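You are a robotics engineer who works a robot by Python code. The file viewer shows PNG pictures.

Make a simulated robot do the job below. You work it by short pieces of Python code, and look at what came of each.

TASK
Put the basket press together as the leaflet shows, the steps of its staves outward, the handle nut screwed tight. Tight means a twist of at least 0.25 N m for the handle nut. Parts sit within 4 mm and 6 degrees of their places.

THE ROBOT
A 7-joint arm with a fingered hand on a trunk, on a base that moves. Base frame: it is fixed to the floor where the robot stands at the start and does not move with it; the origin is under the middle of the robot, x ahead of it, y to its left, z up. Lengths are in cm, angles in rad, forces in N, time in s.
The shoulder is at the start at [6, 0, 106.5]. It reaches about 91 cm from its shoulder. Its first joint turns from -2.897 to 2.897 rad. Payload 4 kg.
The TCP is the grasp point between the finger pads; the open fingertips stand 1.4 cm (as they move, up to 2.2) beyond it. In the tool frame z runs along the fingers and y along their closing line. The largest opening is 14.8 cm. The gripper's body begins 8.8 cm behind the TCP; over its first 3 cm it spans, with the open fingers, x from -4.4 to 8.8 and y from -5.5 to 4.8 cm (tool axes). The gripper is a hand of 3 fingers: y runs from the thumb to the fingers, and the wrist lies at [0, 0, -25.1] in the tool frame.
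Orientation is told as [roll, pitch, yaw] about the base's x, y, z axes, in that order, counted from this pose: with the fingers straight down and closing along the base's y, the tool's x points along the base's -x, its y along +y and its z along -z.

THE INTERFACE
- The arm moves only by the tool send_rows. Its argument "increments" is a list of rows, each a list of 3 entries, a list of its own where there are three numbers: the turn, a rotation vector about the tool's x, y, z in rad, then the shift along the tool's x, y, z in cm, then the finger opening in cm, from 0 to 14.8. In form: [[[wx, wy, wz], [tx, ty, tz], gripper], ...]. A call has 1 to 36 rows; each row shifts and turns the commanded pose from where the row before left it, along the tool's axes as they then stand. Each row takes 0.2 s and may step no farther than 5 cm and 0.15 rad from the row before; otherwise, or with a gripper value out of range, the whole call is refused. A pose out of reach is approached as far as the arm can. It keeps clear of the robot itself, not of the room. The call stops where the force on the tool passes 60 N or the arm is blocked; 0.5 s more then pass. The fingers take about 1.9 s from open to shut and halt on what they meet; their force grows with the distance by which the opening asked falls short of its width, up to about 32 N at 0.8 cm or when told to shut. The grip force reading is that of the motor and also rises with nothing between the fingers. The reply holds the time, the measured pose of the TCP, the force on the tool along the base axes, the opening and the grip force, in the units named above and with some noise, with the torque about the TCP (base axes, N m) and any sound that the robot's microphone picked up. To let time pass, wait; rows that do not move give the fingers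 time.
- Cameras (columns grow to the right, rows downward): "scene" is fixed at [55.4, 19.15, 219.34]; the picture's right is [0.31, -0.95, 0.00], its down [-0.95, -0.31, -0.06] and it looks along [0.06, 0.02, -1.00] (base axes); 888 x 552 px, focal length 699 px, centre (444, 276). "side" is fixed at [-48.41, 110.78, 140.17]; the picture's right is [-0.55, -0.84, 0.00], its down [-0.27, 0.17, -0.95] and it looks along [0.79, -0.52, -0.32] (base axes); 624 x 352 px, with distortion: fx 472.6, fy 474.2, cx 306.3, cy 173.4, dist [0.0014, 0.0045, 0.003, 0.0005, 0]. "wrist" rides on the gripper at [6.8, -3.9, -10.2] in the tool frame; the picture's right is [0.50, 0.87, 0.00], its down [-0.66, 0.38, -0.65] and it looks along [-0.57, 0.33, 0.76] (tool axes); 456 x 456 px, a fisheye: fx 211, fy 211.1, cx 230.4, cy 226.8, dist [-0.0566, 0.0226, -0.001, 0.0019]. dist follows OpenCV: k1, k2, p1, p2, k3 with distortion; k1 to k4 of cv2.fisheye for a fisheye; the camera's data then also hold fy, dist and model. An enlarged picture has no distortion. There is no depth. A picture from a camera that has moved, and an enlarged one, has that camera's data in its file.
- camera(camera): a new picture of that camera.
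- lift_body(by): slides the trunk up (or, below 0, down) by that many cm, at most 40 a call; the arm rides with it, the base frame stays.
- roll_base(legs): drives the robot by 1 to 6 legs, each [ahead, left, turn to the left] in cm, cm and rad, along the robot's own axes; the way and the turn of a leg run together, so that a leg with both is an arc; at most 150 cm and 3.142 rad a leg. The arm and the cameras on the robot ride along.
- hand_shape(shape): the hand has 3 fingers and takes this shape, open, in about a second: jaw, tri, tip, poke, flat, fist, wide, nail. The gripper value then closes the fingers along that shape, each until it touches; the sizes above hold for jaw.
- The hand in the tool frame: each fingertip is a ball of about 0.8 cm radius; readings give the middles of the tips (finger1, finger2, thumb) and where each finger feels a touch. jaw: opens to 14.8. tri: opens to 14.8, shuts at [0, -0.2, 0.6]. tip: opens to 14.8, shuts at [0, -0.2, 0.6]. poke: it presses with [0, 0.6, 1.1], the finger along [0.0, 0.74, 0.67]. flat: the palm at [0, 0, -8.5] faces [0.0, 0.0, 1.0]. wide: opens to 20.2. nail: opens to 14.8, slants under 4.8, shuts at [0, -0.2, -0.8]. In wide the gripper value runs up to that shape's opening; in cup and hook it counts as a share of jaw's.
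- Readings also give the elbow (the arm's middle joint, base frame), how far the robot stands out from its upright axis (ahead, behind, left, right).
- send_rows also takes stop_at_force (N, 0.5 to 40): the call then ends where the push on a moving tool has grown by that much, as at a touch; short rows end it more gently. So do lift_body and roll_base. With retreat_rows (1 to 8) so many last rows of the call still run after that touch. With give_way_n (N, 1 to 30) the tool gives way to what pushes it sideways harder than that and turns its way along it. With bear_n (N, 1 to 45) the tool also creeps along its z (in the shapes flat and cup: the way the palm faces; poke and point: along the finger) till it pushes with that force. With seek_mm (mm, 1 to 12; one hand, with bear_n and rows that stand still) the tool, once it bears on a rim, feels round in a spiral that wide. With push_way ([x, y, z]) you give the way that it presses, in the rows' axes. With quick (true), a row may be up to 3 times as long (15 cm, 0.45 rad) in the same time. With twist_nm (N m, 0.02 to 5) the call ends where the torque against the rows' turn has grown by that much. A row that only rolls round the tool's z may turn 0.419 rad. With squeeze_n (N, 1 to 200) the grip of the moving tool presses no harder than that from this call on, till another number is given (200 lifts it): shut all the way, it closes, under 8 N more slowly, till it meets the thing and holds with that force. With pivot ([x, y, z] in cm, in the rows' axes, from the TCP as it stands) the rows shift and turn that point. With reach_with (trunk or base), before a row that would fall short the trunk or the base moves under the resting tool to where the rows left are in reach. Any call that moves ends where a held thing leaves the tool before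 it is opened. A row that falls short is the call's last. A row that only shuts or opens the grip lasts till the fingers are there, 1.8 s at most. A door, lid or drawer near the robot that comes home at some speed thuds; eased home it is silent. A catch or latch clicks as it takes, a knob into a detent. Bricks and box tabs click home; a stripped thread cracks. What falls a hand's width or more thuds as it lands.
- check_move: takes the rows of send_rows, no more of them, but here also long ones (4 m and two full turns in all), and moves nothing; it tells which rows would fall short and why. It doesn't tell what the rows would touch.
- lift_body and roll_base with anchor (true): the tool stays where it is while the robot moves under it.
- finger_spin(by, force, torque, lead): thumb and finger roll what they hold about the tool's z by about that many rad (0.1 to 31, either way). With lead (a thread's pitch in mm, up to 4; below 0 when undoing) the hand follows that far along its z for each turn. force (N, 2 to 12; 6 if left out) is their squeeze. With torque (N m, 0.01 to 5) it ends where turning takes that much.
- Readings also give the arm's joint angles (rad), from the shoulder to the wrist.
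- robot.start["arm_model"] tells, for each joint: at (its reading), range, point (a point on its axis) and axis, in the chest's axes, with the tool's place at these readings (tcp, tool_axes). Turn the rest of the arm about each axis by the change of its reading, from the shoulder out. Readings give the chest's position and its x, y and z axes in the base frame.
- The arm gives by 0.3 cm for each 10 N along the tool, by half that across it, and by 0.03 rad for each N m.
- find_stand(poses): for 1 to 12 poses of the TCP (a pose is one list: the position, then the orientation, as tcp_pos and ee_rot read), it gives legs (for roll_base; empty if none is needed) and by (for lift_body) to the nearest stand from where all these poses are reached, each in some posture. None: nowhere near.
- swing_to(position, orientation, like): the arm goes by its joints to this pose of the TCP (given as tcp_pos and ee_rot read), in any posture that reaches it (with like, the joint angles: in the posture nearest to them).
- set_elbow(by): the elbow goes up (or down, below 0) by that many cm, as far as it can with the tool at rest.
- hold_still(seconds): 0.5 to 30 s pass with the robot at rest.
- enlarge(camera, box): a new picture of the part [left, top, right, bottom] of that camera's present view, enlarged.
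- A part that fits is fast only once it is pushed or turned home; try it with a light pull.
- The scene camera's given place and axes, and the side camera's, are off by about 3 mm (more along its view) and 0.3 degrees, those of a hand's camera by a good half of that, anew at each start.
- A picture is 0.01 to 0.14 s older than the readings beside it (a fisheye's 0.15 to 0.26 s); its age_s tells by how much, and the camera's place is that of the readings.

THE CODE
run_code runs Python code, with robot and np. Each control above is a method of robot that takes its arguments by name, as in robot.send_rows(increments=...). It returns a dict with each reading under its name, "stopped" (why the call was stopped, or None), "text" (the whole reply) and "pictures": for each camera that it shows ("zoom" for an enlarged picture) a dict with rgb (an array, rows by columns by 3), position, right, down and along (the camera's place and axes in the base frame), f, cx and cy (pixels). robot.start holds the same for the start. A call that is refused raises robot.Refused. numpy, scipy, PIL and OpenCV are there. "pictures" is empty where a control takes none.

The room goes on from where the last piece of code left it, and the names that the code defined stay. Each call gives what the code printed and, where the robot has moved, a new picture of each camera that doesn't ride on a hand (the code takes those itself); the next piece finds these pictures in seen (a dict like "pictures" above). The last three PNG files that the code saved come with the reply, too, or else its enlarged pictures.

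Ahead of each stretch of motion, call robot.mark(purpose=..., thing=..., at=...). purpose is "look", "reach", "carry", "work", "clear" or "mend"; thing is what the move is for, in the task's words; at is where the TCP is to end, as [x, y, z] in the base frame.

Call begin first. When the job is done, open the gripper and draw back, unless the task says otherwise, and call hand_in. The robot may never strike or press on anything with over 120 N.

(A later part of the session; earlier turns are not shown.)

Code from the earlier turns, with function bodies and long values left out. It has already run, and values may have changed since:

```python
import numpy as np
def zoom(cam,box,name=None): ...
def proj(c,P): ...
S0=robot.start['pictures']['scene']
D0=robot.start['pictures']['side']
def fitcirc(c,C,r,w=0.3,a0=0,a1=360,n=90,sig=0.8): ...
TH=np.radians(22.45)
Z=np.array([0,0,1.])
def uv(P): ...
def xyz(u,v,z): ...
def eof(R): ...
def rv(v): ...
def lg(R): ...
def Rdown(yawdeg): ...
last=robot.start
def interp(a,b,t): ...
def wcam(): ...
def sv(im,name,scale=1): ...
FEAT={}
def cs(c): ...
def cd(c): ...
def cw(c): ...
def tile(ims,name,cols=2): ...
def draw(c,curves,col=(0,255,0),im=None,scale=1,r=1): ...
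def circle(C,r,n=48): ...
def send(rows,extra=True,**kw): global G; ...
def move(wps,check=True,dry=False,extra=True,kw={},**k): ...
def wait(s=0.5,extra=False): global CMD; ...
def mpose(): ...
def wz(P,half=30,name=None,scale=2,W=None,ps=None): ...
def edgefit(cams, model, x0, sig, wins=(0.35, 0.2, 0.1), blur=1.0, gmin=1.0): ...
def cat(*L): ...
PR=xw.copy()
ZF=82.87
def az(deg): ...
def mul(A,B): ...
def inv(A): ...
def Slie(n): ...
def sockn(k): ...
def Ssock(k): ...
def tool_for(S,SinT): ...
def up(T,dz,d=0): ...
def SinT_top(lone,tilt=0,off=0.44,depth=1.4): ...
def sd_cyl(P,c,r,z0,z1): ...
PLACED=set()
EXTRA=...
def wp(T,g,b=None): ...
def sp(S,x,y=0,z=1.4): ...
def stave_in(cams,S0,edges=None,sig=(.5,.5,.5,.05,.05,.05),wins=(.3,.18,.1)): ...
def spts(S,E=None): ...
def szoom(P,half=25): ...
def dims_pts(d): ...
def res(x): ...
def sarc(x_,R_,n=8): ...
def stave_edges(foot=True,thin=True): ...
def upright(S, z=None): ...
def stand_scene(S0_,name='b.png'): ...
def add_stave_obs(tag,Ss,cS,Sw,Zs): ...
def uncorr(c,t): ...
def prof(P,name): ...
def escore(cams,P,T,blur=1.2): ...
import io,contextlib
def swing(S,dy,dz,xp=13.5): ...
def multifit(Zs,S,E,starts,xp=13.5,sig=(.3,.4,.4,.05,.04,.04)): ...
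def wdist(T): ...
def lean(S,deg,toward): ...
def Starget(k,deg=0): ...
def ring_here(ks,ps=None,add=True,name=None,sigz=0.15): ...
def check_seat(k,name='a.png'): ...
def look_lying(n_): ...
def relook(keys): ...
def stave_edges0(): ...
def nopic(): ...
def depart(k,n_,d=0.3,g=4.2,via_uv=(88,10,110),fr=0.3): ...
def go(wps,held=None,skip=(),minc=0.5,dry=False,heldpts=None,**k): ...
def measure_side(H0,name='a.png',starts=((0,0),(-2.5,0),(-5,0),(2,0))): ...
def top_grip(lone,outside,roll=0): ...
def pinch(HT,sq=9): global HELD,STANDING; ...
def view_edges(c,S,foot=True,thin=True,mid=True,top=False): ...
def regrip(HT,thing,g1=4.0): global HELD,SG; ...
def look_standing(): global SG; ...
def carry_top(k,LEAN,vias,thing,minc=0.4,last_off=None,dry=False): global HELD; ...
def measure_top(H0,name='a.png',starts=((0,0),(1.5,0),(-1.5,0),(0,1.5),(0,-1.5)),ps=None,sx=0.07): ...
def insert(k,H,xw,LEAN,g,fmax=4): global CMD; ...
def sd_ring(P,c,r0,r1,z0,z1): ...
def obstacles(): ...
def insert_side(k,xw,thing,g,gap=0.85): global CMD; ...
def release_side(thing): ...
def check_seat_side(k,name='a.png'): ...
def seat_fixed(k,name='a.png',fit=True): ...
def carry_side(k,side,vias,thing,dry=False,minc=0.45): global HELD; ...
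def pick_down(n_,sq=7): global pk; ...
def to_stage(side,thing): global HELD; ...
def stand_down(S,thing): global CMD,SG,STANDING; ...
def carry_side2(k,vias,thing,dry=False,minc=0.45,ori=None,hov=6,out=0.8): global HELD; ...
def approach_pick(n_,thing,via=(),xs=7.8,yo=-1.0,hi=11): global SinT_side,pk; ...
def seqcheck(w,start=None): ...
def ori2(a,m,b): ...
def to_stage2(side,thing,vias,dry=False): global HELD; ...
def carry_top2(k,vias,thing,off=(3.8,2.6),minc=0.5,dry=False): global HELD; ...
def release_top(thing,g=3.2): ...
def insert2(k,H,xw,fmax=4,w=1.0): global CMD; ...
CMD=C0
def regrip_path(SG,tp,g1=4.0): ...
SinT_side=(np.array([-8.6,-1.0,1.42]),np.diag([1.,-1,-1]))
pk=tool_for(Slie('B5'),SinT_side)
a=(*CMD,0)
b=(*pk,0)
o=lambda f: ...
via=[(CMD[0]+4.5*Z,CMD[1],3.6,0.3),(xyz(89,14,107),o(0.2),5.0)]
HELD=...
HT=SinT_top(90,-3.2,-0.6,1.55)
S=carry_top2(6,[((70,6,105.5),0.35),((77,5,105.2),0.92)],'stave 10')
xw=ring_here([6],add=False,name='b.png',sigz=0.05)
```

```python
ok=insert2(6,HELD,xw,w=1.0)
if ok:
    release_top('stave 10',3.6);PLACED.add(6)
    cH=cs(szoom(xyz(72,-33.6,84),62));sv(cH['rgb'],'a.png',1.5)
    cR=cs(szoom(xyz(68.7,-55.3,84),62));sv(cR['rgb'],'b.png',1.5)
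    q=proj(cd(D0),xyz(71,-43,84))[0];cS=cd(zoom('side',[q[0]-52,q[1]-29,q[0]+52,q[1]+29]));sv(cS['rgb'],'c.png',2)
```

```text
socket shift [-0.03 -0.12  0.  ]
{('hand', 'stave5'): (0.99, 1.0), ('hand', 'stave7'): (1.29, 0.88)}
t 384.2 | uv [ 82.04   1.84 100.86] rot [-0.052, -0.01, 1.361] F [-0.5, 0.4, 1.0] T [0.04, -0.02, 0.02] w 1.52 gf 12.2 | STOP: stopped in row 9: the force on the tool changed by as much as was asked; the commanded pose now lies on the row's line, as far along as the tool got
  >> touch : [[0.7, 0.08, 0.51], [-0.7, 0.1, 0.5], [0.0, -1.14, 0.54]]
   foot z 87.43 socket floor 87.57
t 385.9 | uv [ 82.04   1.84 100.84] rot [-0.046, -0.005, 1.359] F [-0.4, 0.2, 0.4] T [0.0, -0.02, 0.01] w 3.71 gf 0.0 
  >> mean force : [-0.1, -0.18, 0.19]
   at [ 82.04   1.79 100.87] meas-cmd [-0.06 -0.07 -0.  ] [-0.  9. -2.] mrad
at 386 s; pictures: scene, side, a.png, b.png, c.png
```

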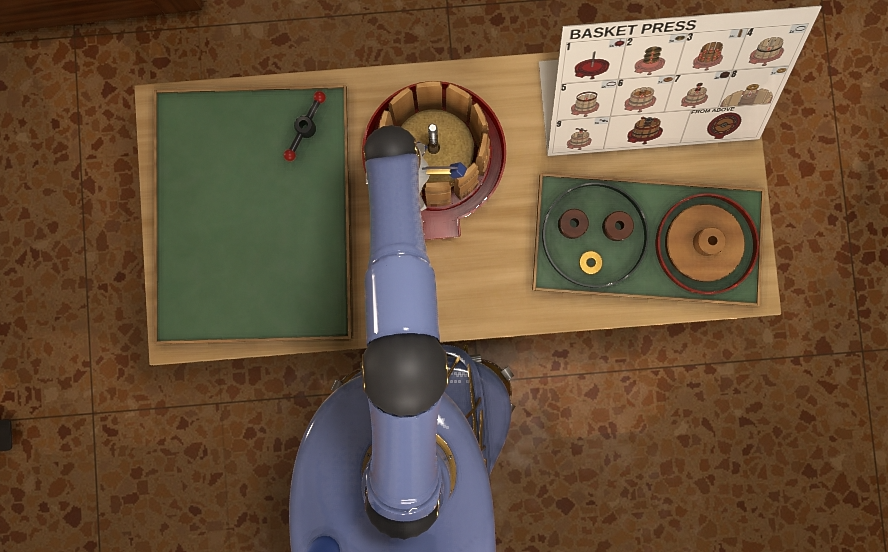

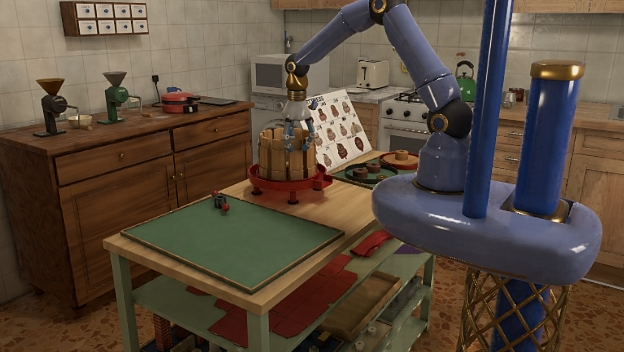

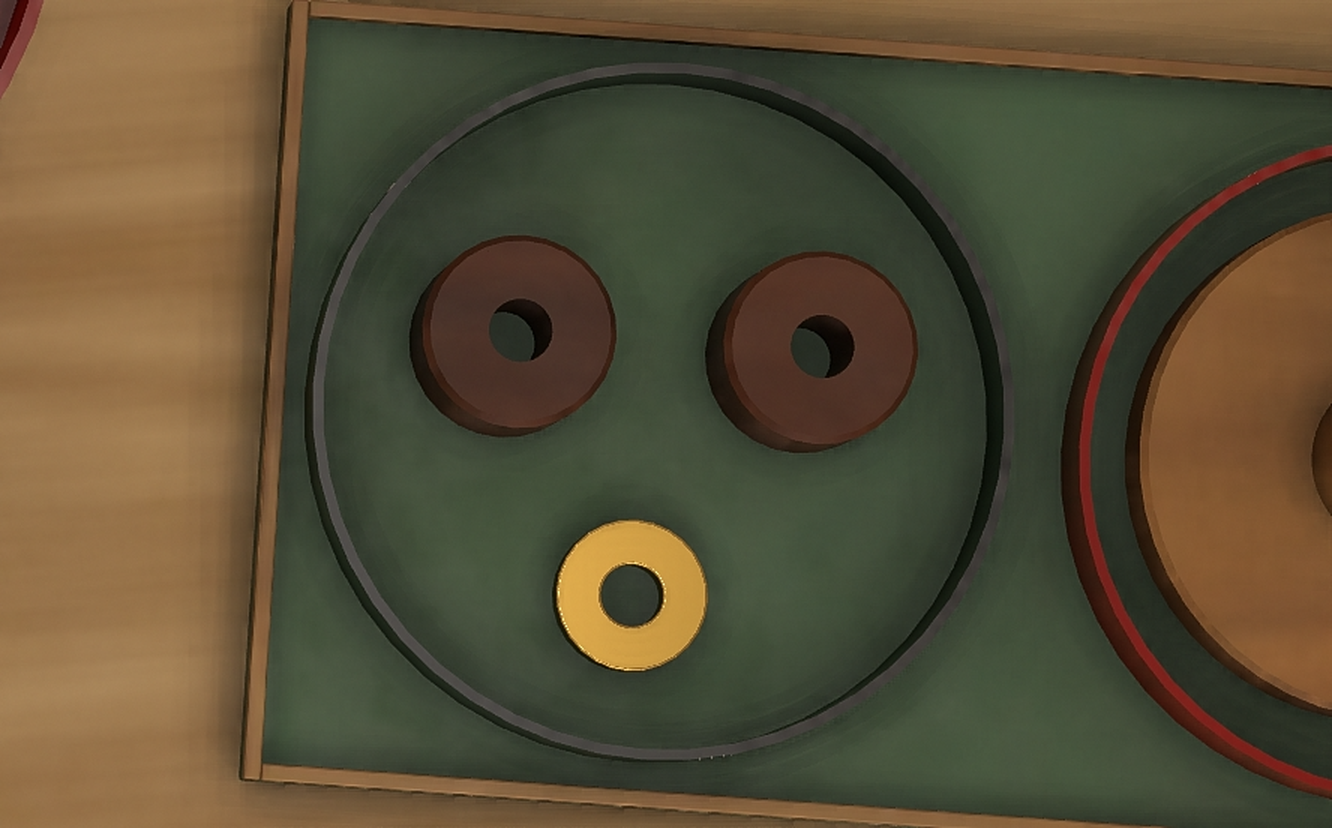

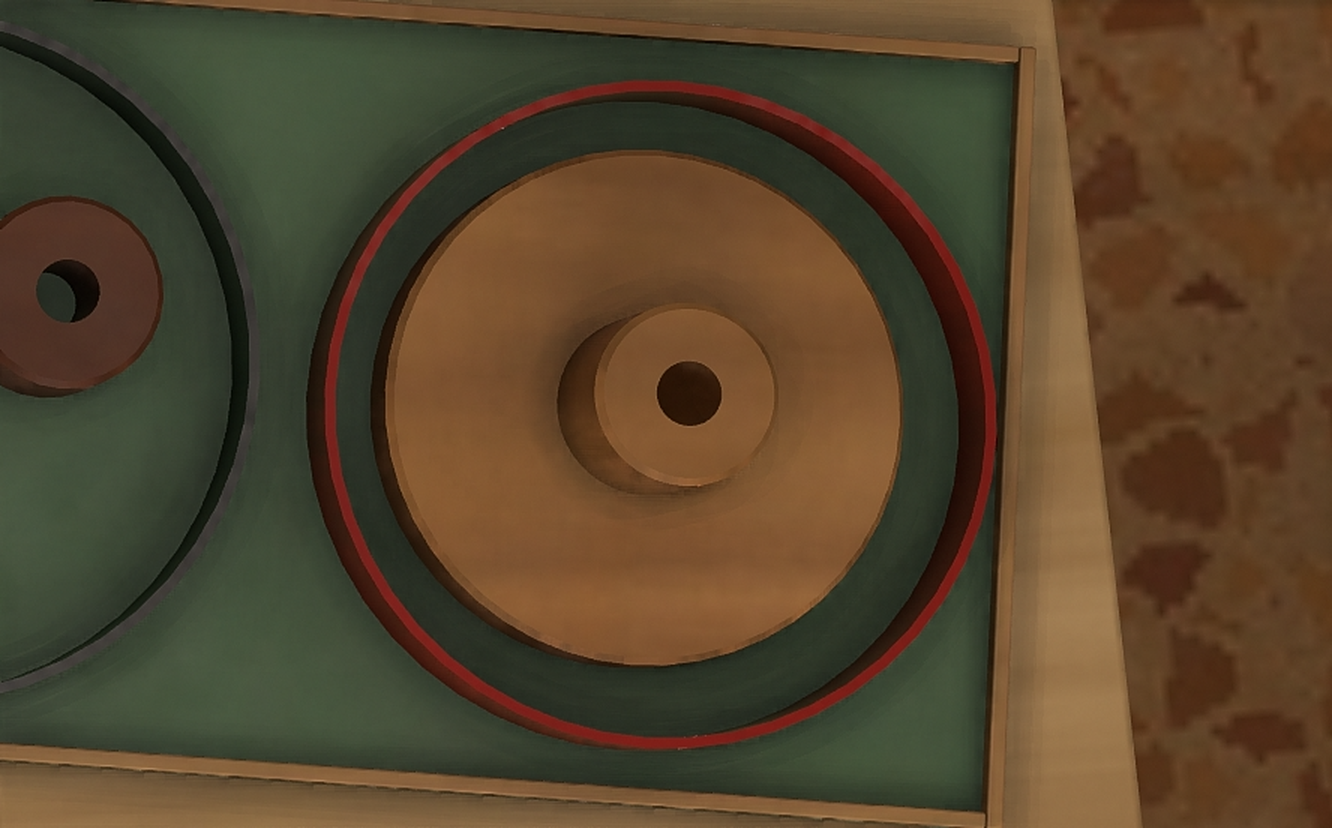

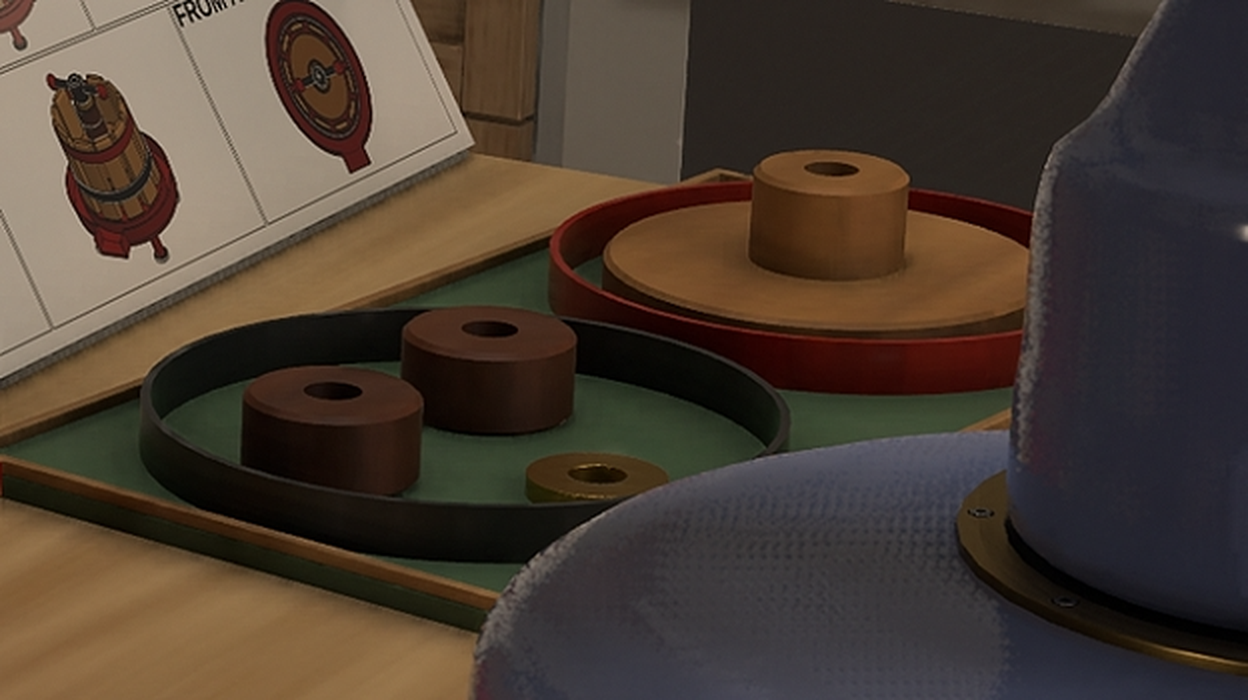

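```python
def arc(C,r,a0,a1,n=24,R=None):
    a=TH+np.radians(np.linspace(a0,a1,n));P=r*np.c_[np.cos(a),np.sin(a),0*a];T=np.c_[-np.sin(a),np.cos(a),0*a]
    if R is not None: P=P@R.T;T=T@R.T
    return np.array(C)+P,T
def hoopmodel_scene(x):
    C=np.r_[x[:2],x[2]];B=np.r_[x[:2],ZF];d=uv(cs(S0)['position']-C);a=np.degrees(np.arctan2(d[1],d[0]))
    return cat(arc(C,x[3],a-80,a+80),arc(C,x[3],a+100,a+260),arc(C,x[4],a-80,a+80),arc(C,x[4],a+100,a+260),arc(B,x[4],a-55,a+55,30),arc(B,x[3],a+125,a+235,30))
for nm,c,x0 in (('black',cH,np.r_[xyz(72,-33.6,84.8),9.83,10.19]),('red',cR,np.r_[xyz(68.7,-55.3,84.8),9.41,9.73])):
    C,r,e=fitcirc(c,x0[:3],x0[3],0.25);print(nm,uv(C),r,e)
    x0[:3]=C
    x,e,n=edgefit([c],hoopmodel_scene,x0,[1,1,1,1,1],wins=(.18,.12,.08,.06));print(nm,uv(x[:3]),x[3:].round(3).tolist(),e,n)
    globals()['X_'+nm]=x
sv(draw(cH,[hoopmodel_scene(X_black)[0]],r=1.2,scale=1.5),'a.png',1)
sv(draw(cR,[hoopmodel_scene(X_red)[0]],r=1.2,scale=1.5),'b.png',1)
cur=[]
for x in (X_black,X_red): cur+=[circle(x[:3],x[3],60),circle(x[:3],x[4],60),circle(np.r_[x[:2],ZF],x[4],60)]
sv(draw(cS,cur,r=1.2,scale=2),'c.png',1)
```

```text
black [ 72.07 -33.35  84.8 ] 9.831 0.007
black [ 72.08 -33.38  84.64] [9.839, 10.148] 0.003 156
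red [ 68.73 -55.    84.8 ] 9.526 0.03
red [ 68.72 -54.88  84.66] [9.382, 9.699] 0.002 156
at 386 s; pictures: a.png, b.png, c.png
```

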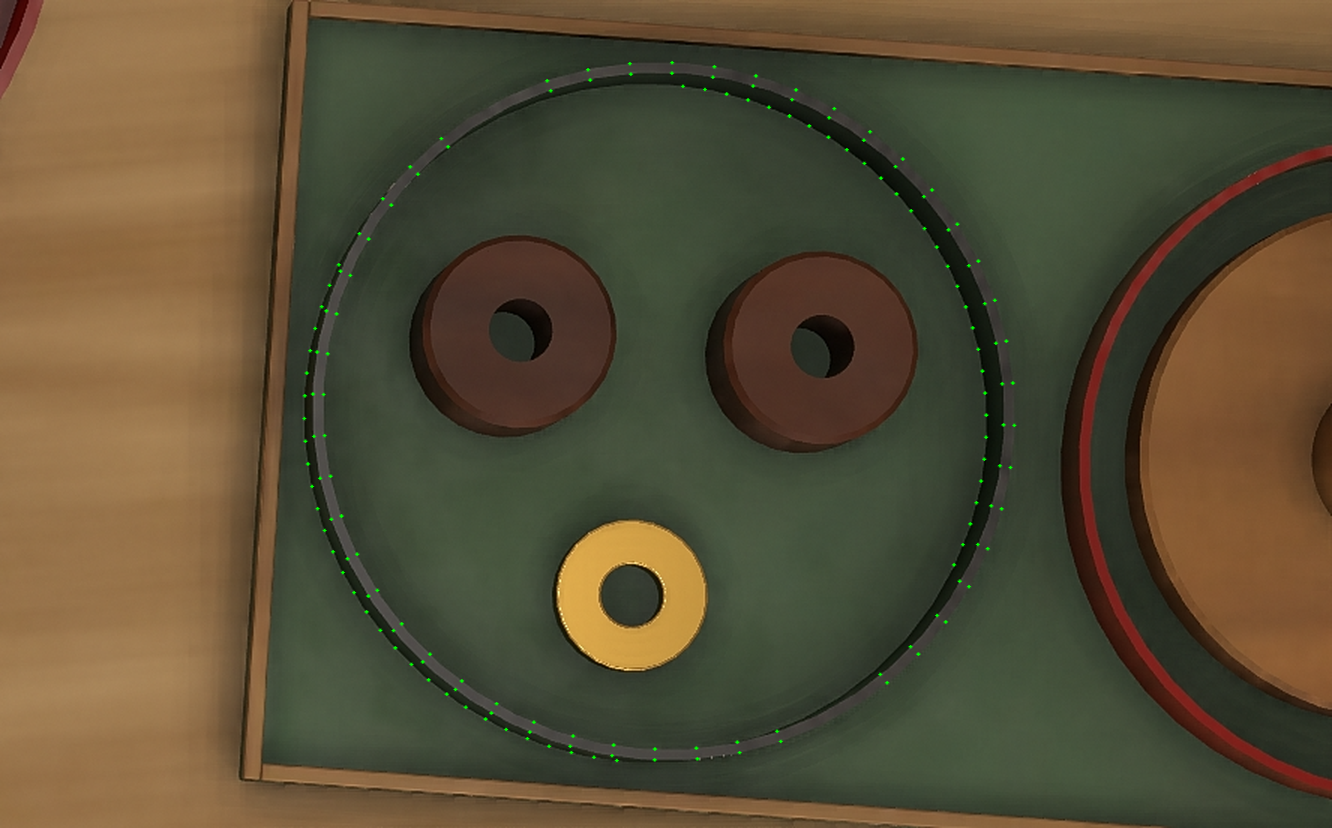

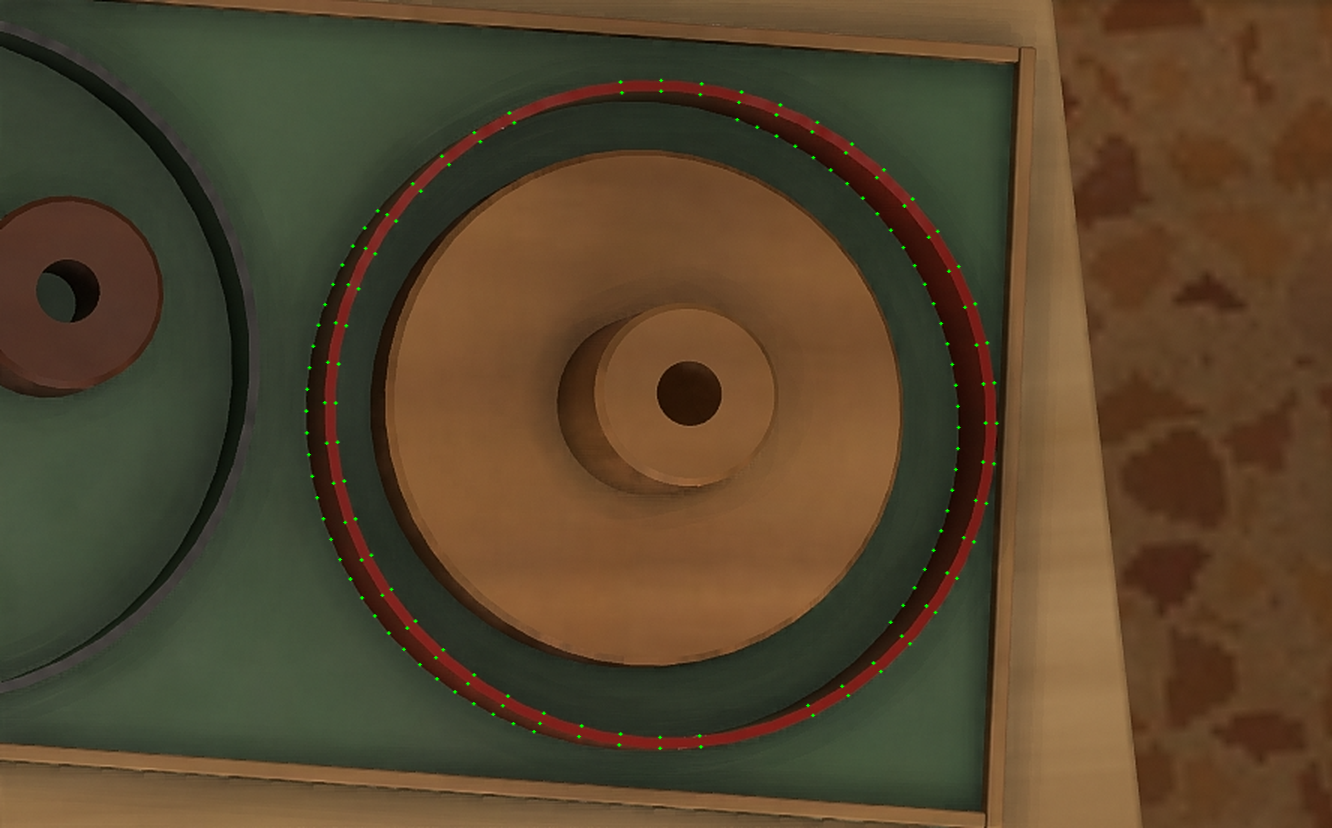

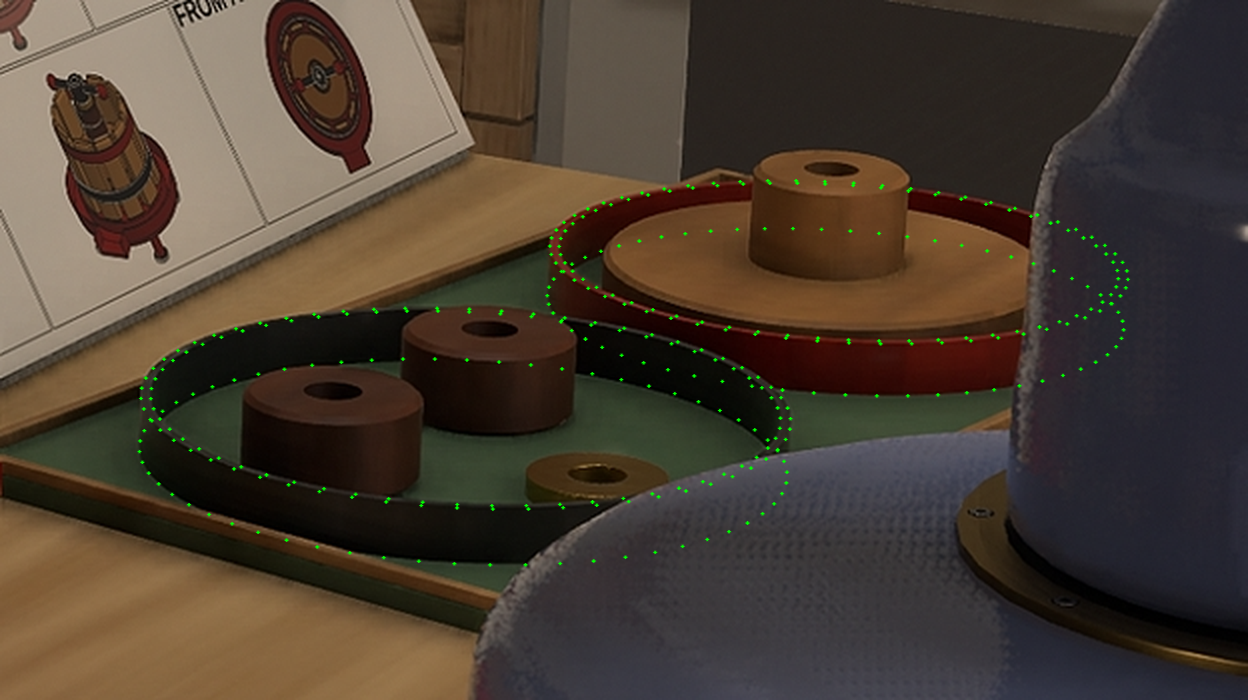

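```python
HB=X_black[:3].copy();HRd=X_red[:3].copy()
for k in ('b1','b2','w'): d=uv(FEAT[k]-HB);print(k,np.hypot(*d[:2]).round(2),np.degrees(np.arctan2(d[1],d[0])).round(1))
EXTRA['blackhoop']=lambda P:sd_ring(P,HB,9.84,10.15,82.8,84.7)
EXTRA['redhoop']=lambda P:sd_ring(P,HRd,9.38,9.70,82.8,84.7)
EXTRA.pop('blocks',None)
EXTRA['b1']=lambda P:sd_cyl(P,FEAT['b1'],2.82,82.8,85.7);EXTRA['b2']=lambda P:sd_cyl(P,FEAT['b2'],2.82,82.8,85.7);EXTRA['w']=lambda P:sd_cyl(P,FEAT['w'],2.2,82.8,83.65)
def hand_spheres(g):
    rho=g/2+0.8;S=[]
    for a in (30,150,-90):
        d=np.array([np.cos(np.radians(a)),np.sin(np.radians(a)),0]);r0=min(rho,8.2)
        J=[(r0+0.15*(r0<7),0.45,0.9),(r0+np.interp(r0,[1,4.6,8.3],[1.9,1.3,0.2]),-1.2,1.05),(np.interp(r0,[1,4.6,8.3],[5.7,6.6,7.2]),-4.3,1.15),(3.8,-8.6,1.1)]
        if rho>8.2:
            t=np.arcsin((rho-3.8)/10.2)-np.arcsin(4.4/10.2);c_,s_=np.cos(t),np.sin(t)
            J=[(3.8+(r-3.8)*c_+(z+8.6)*s_,-8.6-(r-3.8)*s_+(z+8.6)*c_,q) for r,z,q in J]
        for i in range(3):
            for t in (0,.5): r_,z_,s_=np.array(J[i])*(1-t)+np.array(J[i+1])*t;S.append([*(d*r_+[0,0,z_]),s_])
        S.append([*(d*2.6+[0,0,-11.0]),2.4])
    S+=[[0,0,-11.5,3.0],[0,0,-14,3.6],[0,0,-18,3.4],[0,0,-21.5,3.6],[0,0,-25.1,4.2],[7.6,-4.4,-11.3,1.7],[5.3,-3.1,-11.5,0.8],[6.5,-3.8,-13.3,1.0]]
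    return np.array(S)
gp=(np.r_[HB[:2],84.33],Rdown(-39))
a=(*CMD,0);b=(*gp,0);o=lambda f:interp(a,b,f)[1]
robot.mark(purpose='reach',thing='black hoop',at=gp[0].tolist())
w=[(CMD[0]+4.5*Z,CMD[1],3.6,0.3),(xyz(77,-4,107.5),o(0.2),5.5),(xyz(72.5,-27,102),o(0.8),14),wp(up(gp,9),15.2),wp(up(gp,3.6),15.2)]
go(w,speed=0.9,extra=True,minc=0.3)
wait(0.5);W5=wcam();sv(W5['rgb'],'a.png',2)
cP=cs(szoom(PR[:3]+Z*10,66));sv(cP['rgb'],'b.png',1.5)
q=proj(cd(D0),PR[:3]+Z*7)[0];cQ=cd(zoom('side',[q[0]-60,q[1]-34,q[0]+60,q[1]+34]));sv(cQ['rgb'],'c.png',2)
```

```text
b1 4.81 58.8
b2 4.69 -73.3
w 5.37 167.5
18 rows; near: {'hand-spindle': (1.21, 0.01), 'hand-stave5': (1.05, 0.01), 'hand-stave6': (0.1, 0.01), 'hand-stave7': (1.11, 0.01)}
t 390.0 | uv [ 71.59 -33.31  88.05] rot [-0.001, 0.001, -0.289] F [0.4, -0.8, 0.5] T [0.02, -0.02, 0.0] w 15.0 gf 0.0 
  tips [[7.35, 4.17, 0.5], [-7.26, 4.16, 0.44], [0.02, -8.44, 0.49]] q [0.648, 0.925, -0.192, 1.429, 0.213, 0.808, -1.808] chest [ 26.74   4.95 115.45] head -0.2
   at [ 71.68 -33.33  88.06] meas-cmd [-0.4   0.05  0.13] [-0.  0.  1.] mrad
t 390.5 | uv [ 71.6  -33.32  88.02] rot [-0.001, 0.0, -0.284] F [0.1, 0.0, -0.1] T [0.02, -0.02, -0.01] w 15.05 gf 0.1 
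  >> mean force : [0.17, 0.06, -0.08]
at 390 s; pictures: scene, side, a.png, b.png, c.png
```

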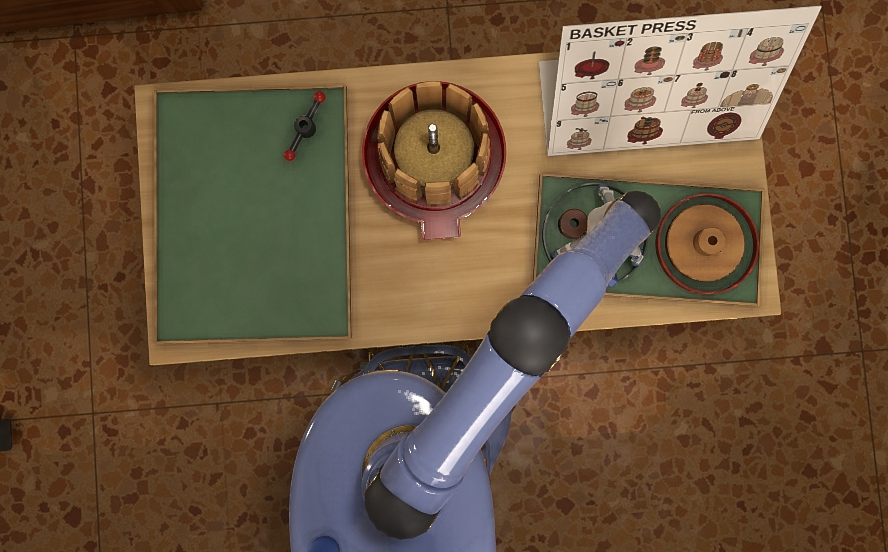

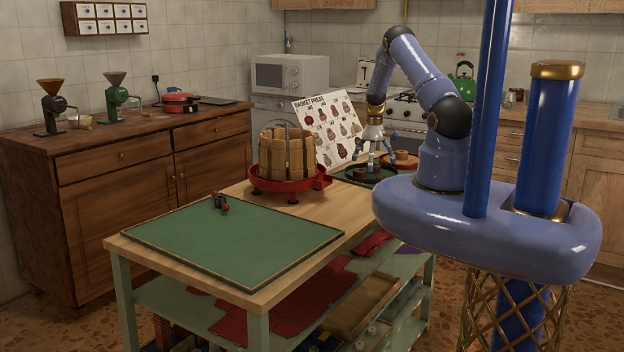

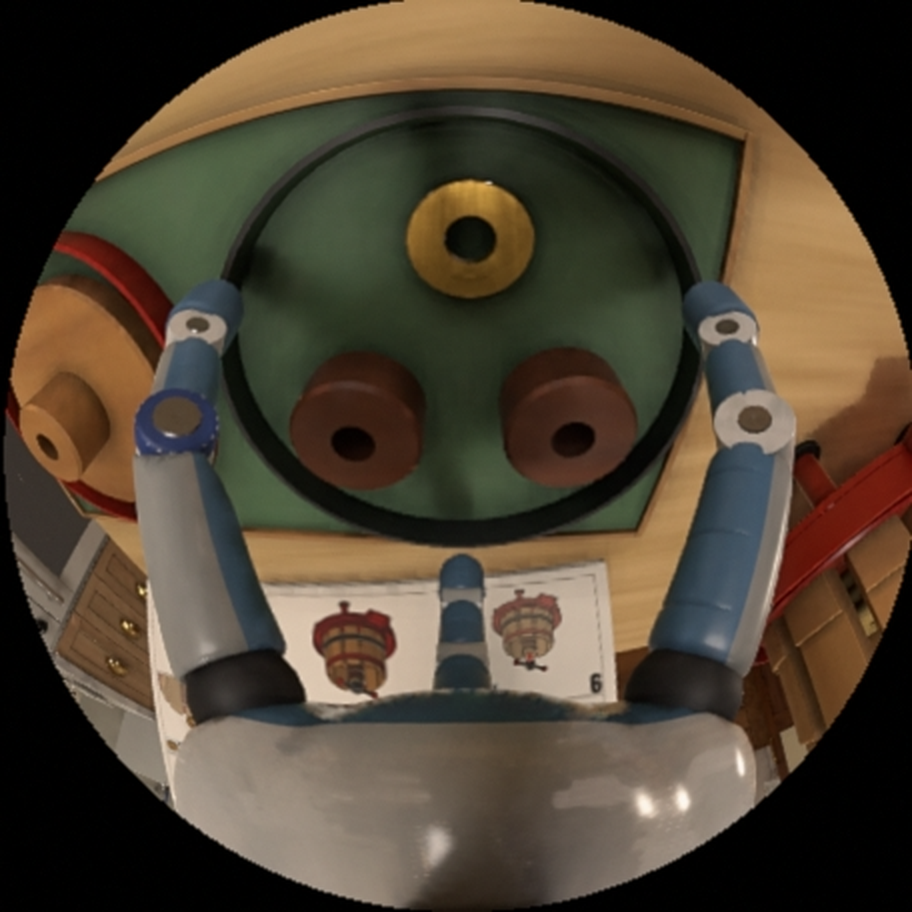

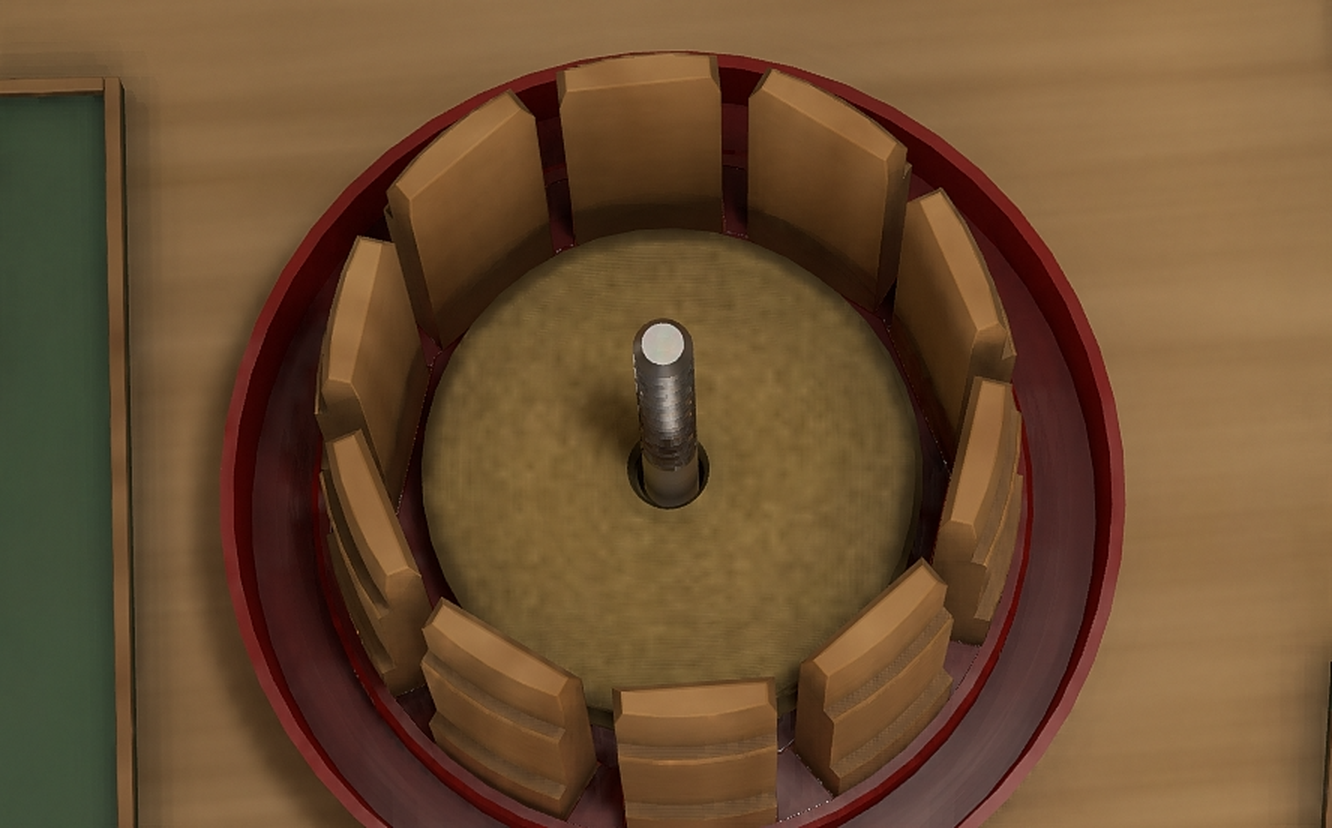

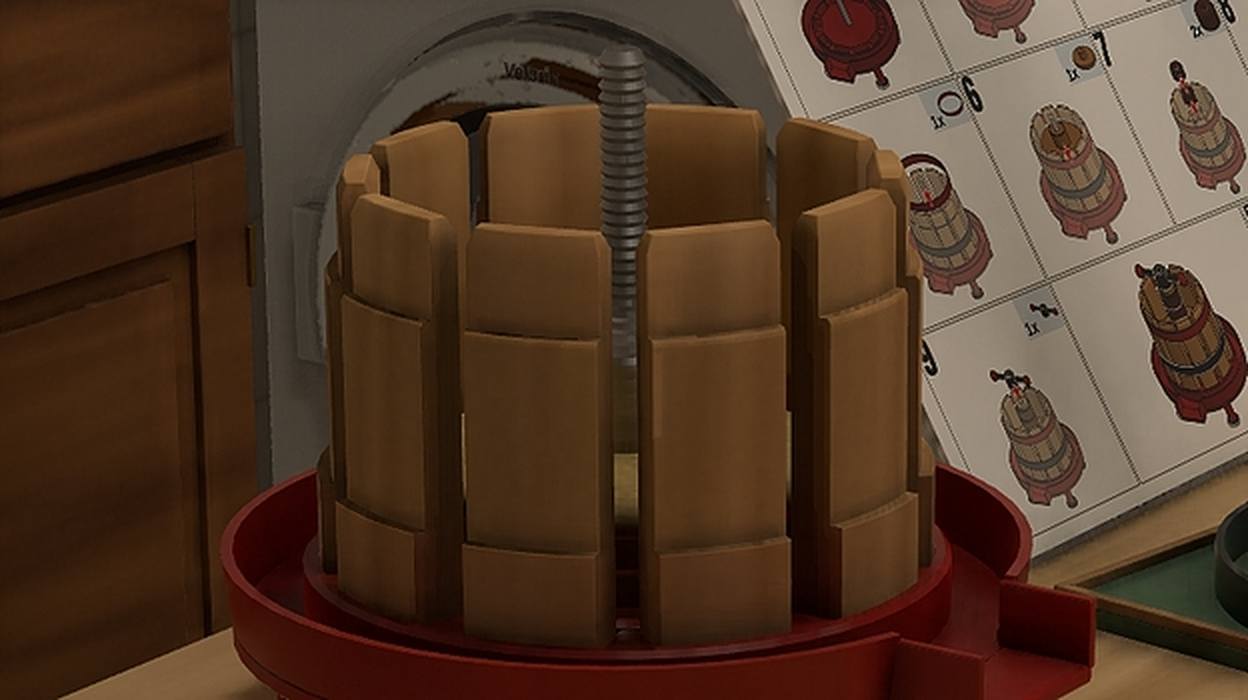

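```python
def wz_ring(C,r,azs=range(0,360,45),half=34,R=None):
    ps=mpose();W5=wcam();out=[]
    for a_ in azs:
        d=az(a_) if R is None else R@az(a_)
        out.append(cw(wz(np.array(C)+r*d,half,W=W5,ps=ps)))
    return out
def hoop_wrist(C0,rin,rout,h=1.8,azs=None,name='a.png',tilt=0.001,sz=0.05,wins=(.3,.2,.12,.08)):
    ps=mpose();cam=ps[0]+ps[1]@[6.8,-3.9,-10.2];d=uv(cam-C0);ac=np.degrees(np.arctan2(d[1],d[0]))
    def m(x):
        R=rv(np.r_[x[3:5],0]);C=x[:3];B=C-h*R[:,2]
        return cat(arc(C,rin,ac-45,ac+45,20,R),arc(C,rout,ac-45,ac+45,20,R),arc(B,rin,ac-45,ac+45,20,R),*[arc(K,rin,ac+s*78,ac+s*168,20,R) for s in (1,-1) for K in (C,B)])
    Zs=wz_ring(C0-0.9*Z,rin,[ac+t for t in (azs or (0,30,-30,100,-100,145,-145))],half=42)
    x,e,n=edgefit(Zs,m,np.r_[C0,0,0],[1,1,sz,tilt,tilt],wins=wins)
    print('   hoop top centre',uv(x[:3]),'tilt deg (about u,v)',np.degrees(uv(np.r_[x[3:],0]))[:2].round(2),e,n)
    if name: tile([draw(z_,[m(x)[0]]) for z_ in Zs],name,4)
    return x
xh=hoop_wrist(HB,9.84,10.15)
off=[]
for k in range(10):
    S=Ssock(k);c=cs(szoom(sp(S,13),20));E=view_edges(c,S,foot=False,mid=False,top=True);keep=E[0][:,0]>11.5;E=(E[0][keep],E[1][keep])
    with contextlib.redirect_stdout(io.StringIO()): S1=stave_in([c],S,E,sig=(.001,.3,.3,.02,1e-4,1e-4),wins=(.2,.12,.08,.06))
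    D=mul(inv(S),S1);off.append(D[0]);print(k,D[0].round(2),np.degrees(lg(D[1]))[0].round(1))
off=np.array(off);N=np.array([uv(sockn(k))[:2] for k in range(10)]);sol=np.linalg.lstsq(np.c_[N,np.ones(10)],off[:,2],rcond=None)[0];print(sol,(off[:,2]-np.c_[N,np.ones(10)]@sol).round(2))
```

```text
hoop top centre [ 72.13 -33.4   84.74] tilt deg (about u,v) [-0. -0.] 0.007 199
0 [ 0.    0.02 -0.01] 0.0
1 [-0.    0.07 -0.12] 0.2
2 [-0.    0.11 -0.05] 0.7
3 [-0.   -0.05  0.03] -0.2
4 [ 0.   -0.02 -0.  ] 0.3
5 [-0.   -0.08  0.11] -0.8
6 [-0.   -0.12  0.03] -0.0
7 [ 0.    0.   -0.04] -0.8
8 [ 0.    0.06 -0.02] 0.1
9 [ 0.    0.06 -0.04] -0.2
[-0.06  0.   -0.01] [ 0.06 -0.06 -0.01  0.03 -0.04  0.06 -0.   -0.05  0.    0.01]
at 390 s; pictures: a.png
```

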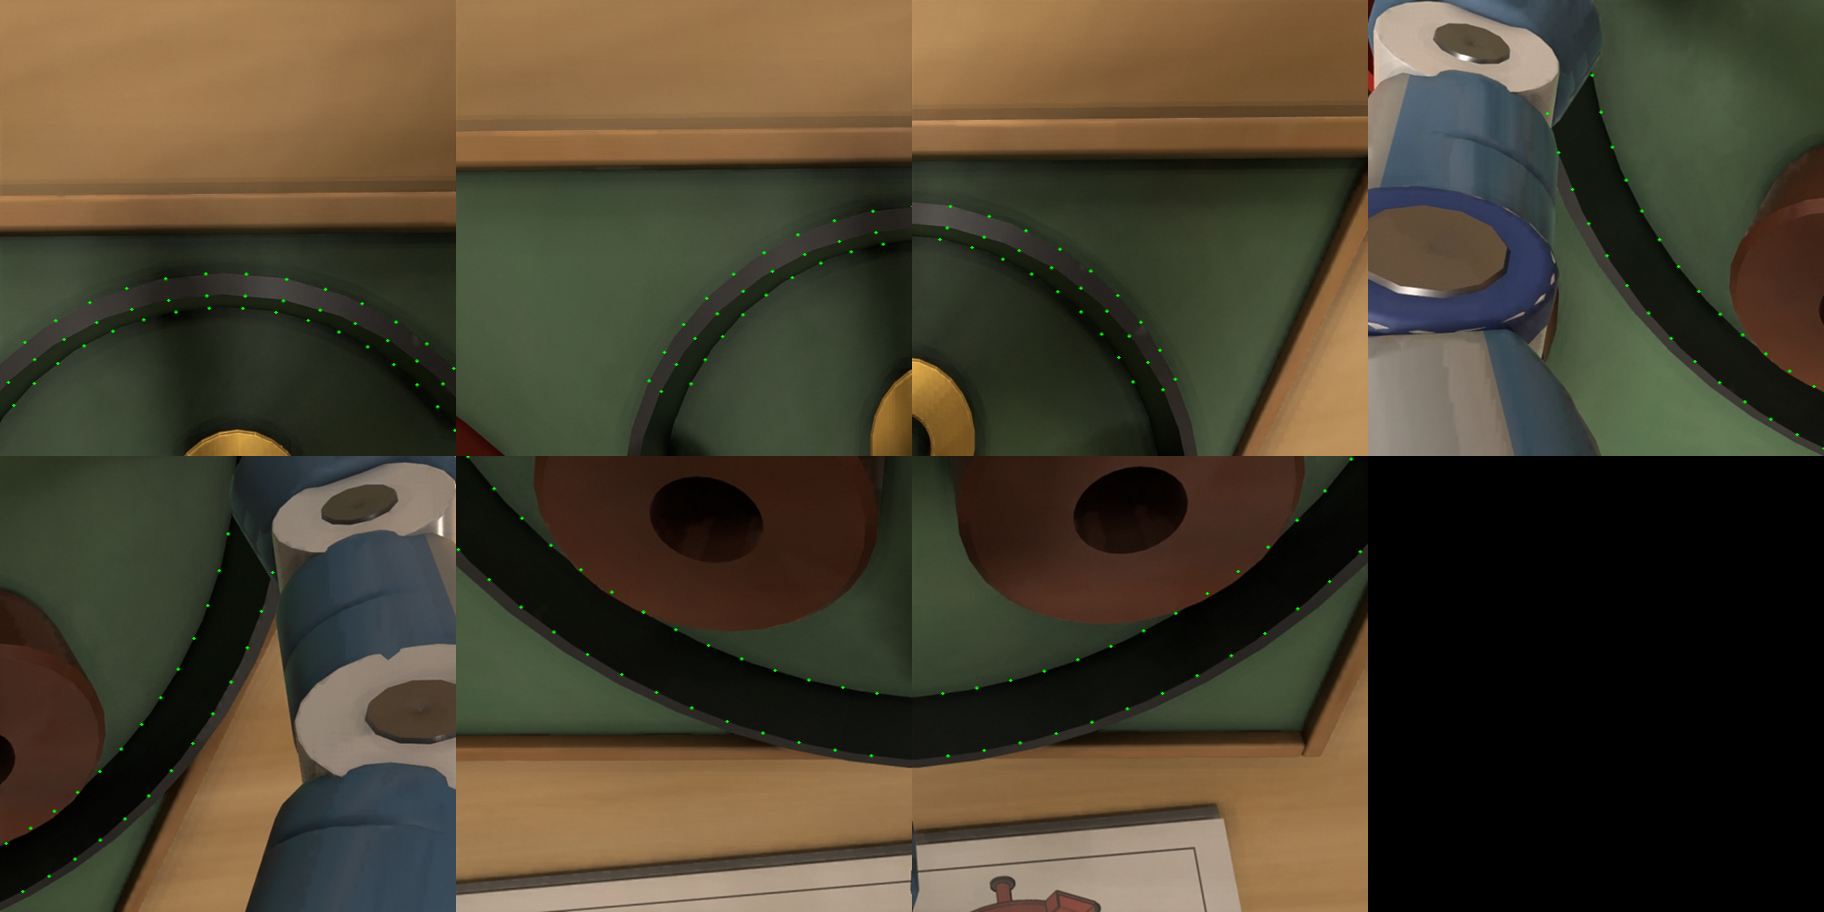

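```python
HB=(xh[:3]+HB)/2;gp=(np.r_[HB[:2],HB[2]-0.35],Rdown(-39));CMD=mpose()
move([wp(up(gp,1.8),15.2),wp(gp,15.4)],speed=0.3,kw=dict(stop_at_force=3,squeeze_n=10),extra=True)
if not last['stopped']:
    send([[[0,0,0],[0,0,0],g_] for g_ in (16.2,16.9,16.9,16.9)],extra=True)
    print(last['text'])
    W5=wcam();sv(W5['rgb'],'a.png',2)
```

```text
t 392.4 | uv [ 72.17 -33.39  84.36] rot [-0.001, 0.002, -0.284] F [-0.4, -0.1, 0.8] T [0.01, -0.03, 0.0] w 15.0 gf 0.1 
  tips [[7.35, 4.17, 0.5], [-7.44, 4.23, 0.38], [-0.01, -8.55, 0.39]] q [0.654, 1.011, -0.176, 1.388, 0.216, 0.764, -1.803] chest [ 26.75   4.96 115.45] head -0.2
   at [ 72.18 -33.41  84.42] meas-cmd [ 0.07 -0.02  0.08] [0. 1. 3.] mrad
t 394.5 | uv [ 72.16 -33.38  84.32] rot [-0.001, 0.002, -0.284] F [0.1, -0.6, 1.5] T [-0.02, 0.0, 0.01] w 17.09 gf 0.0 
  tips [[7.95, 4.59, -0.08], [-7.8, 4.5, 0.06], [0.07, -9.04, -0.01]] q [0.654, 1.011, -0.178, 1.386, 0.216, 0.764, -1.803] chest [ 26.75   4.96 115.44] head -0.2
  >> mean force : [-0.16, 0.21, 0.17]
  >> touch : [[8.49, 5.0, 0.02], [-8.67, 4.56, -0.32], [-0.38, -9.88, -0.23]]
   at [ 72.18 -33.4   84.38] meas-cmd [0.03 0.01 0.  ] [0. 1. 2.] mrad
time_s: 394.5
tcp_pos: [79.44, -3.29, 84.32]
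ee_rot: [-0.001, 0.002, -0.284]
contact_force: [0.1, -0.6, 1.5]
mean force: [-0.16, 0.21, 0.17]
ft_torque: [-0.02, 0.0, 0.01]
gripper_width: 17.09
grip_force: 0.0
shape: wide
fingertips: [[7.95, 4.59, -0.08], [-7.8, 4.5, 0.06], [0.07, -9.04, -0.01]]
touch: [[8.49, 5.0, 0.02], [-8.67, 4.56, -0.32], [-0.38, -9.88, -0.23]]
joint angles: [0.654, 1.011, -0.178, 1.386, 0.216, 0.764, -1.803]
elbow: [57.67, 8.4, 130.52]
joints allow a turn about the tool's z of: [5.236, -1.92]
trunk travel left (down, up): [-58.9, 0.1]
robot x, y, heading: [22.7, 14.64, 0.385]
stands out: [55.7, 34.4, 33.6, 46.7]
chest position: [22.83, 14.8, 115.44]
chest axes: [[0.9256, 0.3786, -0.0001], [-0.3786, 0.9256, 0.0], [0.0001, 0.0, 1.0]]
at 395 s; pictures: scene, side, a.png
```

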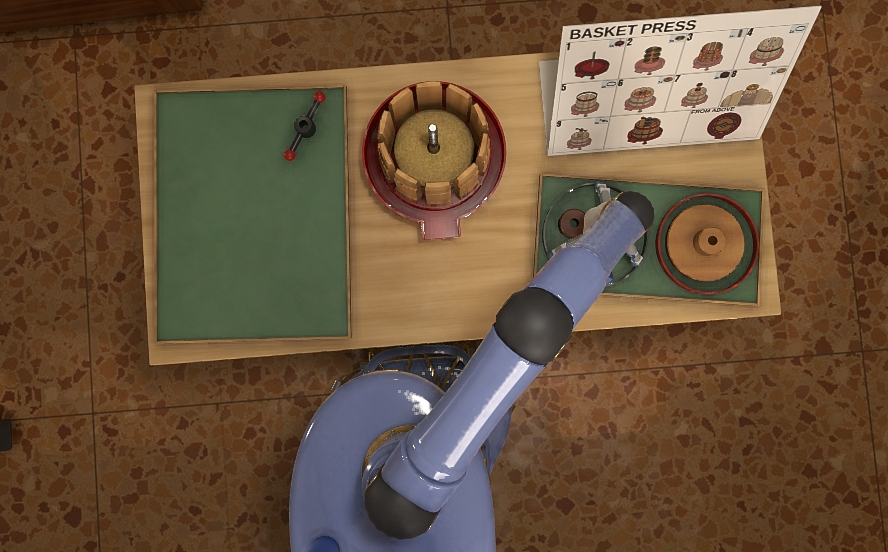

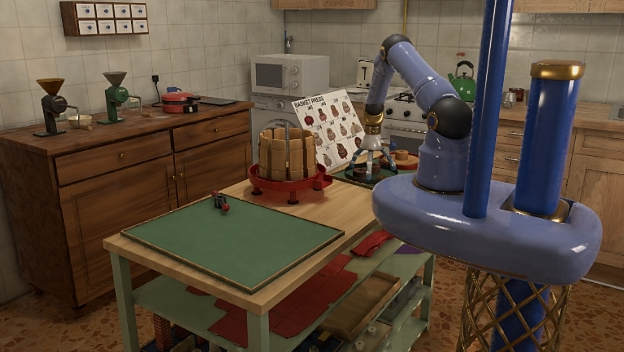

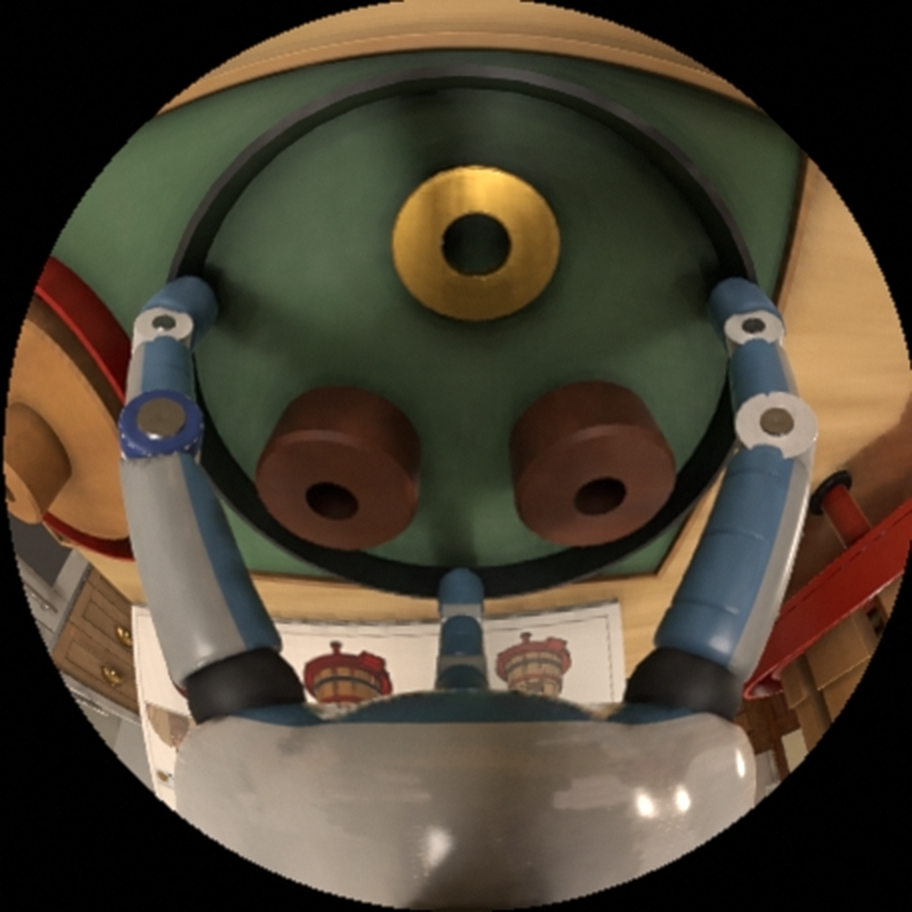

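```python
robot.mark(purpose='reach',thing='black hoop',at=(CMD[0]-0.25*Z).tolist())
send([[[0,0,0],[0,0,0.25],16.9],[[0,0,0],[0,0,0],17.5],[[0,0,0],[0,0,0],17.5],[[0,0,0],[0,0,0],17.5]],extra=True)
GH=17.5;HELD_H=mul(inv(mpose()),(HB,np.eye(3)));print(HELD_H[0])
robot.mark(purpose='carry',thing='black hoop',at=(np.r_[PR[:2],103.5]).tolist())
move([wp(up(CMD,4.5),GH)],speed=0.45,extra=True)
wait(0.6);W5=wcam();sv(W5['rgb'],'b.png',2)
xh=hoop_wrist(mul(mpose(),HELD_H)[0],9.84,10.15,tilt=0.05,sz=0.5);print(mul(inv(mpose()),(xh[:3],np.eye(3)))[0])
```

```text
t 396.0 | uv [ 72.25 -33.49  84.29] rot [0.001, 0.002, -0.284] F [-1.6, 0.5, 4.1] T [0.07, -0.03, 0.04] w 17.32 gf 0.1 
  tips [[7.95, 4.59, -0.08], [-7.9, 4.48, 0.03], [0.04, -9.23, -0.18]] q [0.656, 1.012, -0.175, 1.386, 0.216, 0.764, -1.805] chest [ 26.72   4.98 115.45] head -0.2
  >> mean force : [-0.8, 0.87, 5.13]
  >> touch : [[8.57, 4.95, 0.02], [-8.76, 4.62, -0.26], [-0.44, -9.86, -0.32]]
   at [ 72.25 -33.44  84.33] meas-cmd [ 0.09 -0.04  0.2 ] [ 1. -1.  2.] mrad
[ 0.15 -0.05 -0.36]
t 397.5 | uv [ 72.11 -33.59  88.42] rot [-0.001, 0.0, -0.284] F [-0.3, 0.3, -2.9] T [0.0, -0.01, 0.01] w 16.51 gf 0.1 
  tips [[7.92, 4.76, 0.04], [-7.74, 4.63, 0.31], [-0.01, -8.94, 0.0]] q [0.653, 0.925, -0.183, 1.408, 0.199, 0.826, -1.796] chest [ 26.76   4.95 115.45] head -0.2
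  >> touch : [[8.37, 5.27, 0.0], [-8.73, 4.75, 0.7], [-0.43, -9.86, -0.22]]
   at [ 72.07 -33.59  88.49] meas-cmd [-0.09 -0.19 -0.14] [-1. -1.  1.] mrad
t 398.6 | uv [ 72.13 -33.6   88.45] rot [-0.001, 0.0, -0.284] F [0.5, 0.4, -1.7] T [-0.02, 0.01, 0.0] w 16.11 gf 0.0 
  >> mean force : [0.16, -0.03, -1.46]
  >> touch : [[8.45, 5.06, 0.79], [-8.46, 4.7, 0.76], [-0.54, -10.07, -0.36]]
   hoop top centre [ 72.02 -33.48  88.78] tilt deg (about u,v) [-0.45  0.16] 0.008 276
[ 0.13  0.05 -0.27]
at 405 s; pictures: scene, side, b.png, a.png
```

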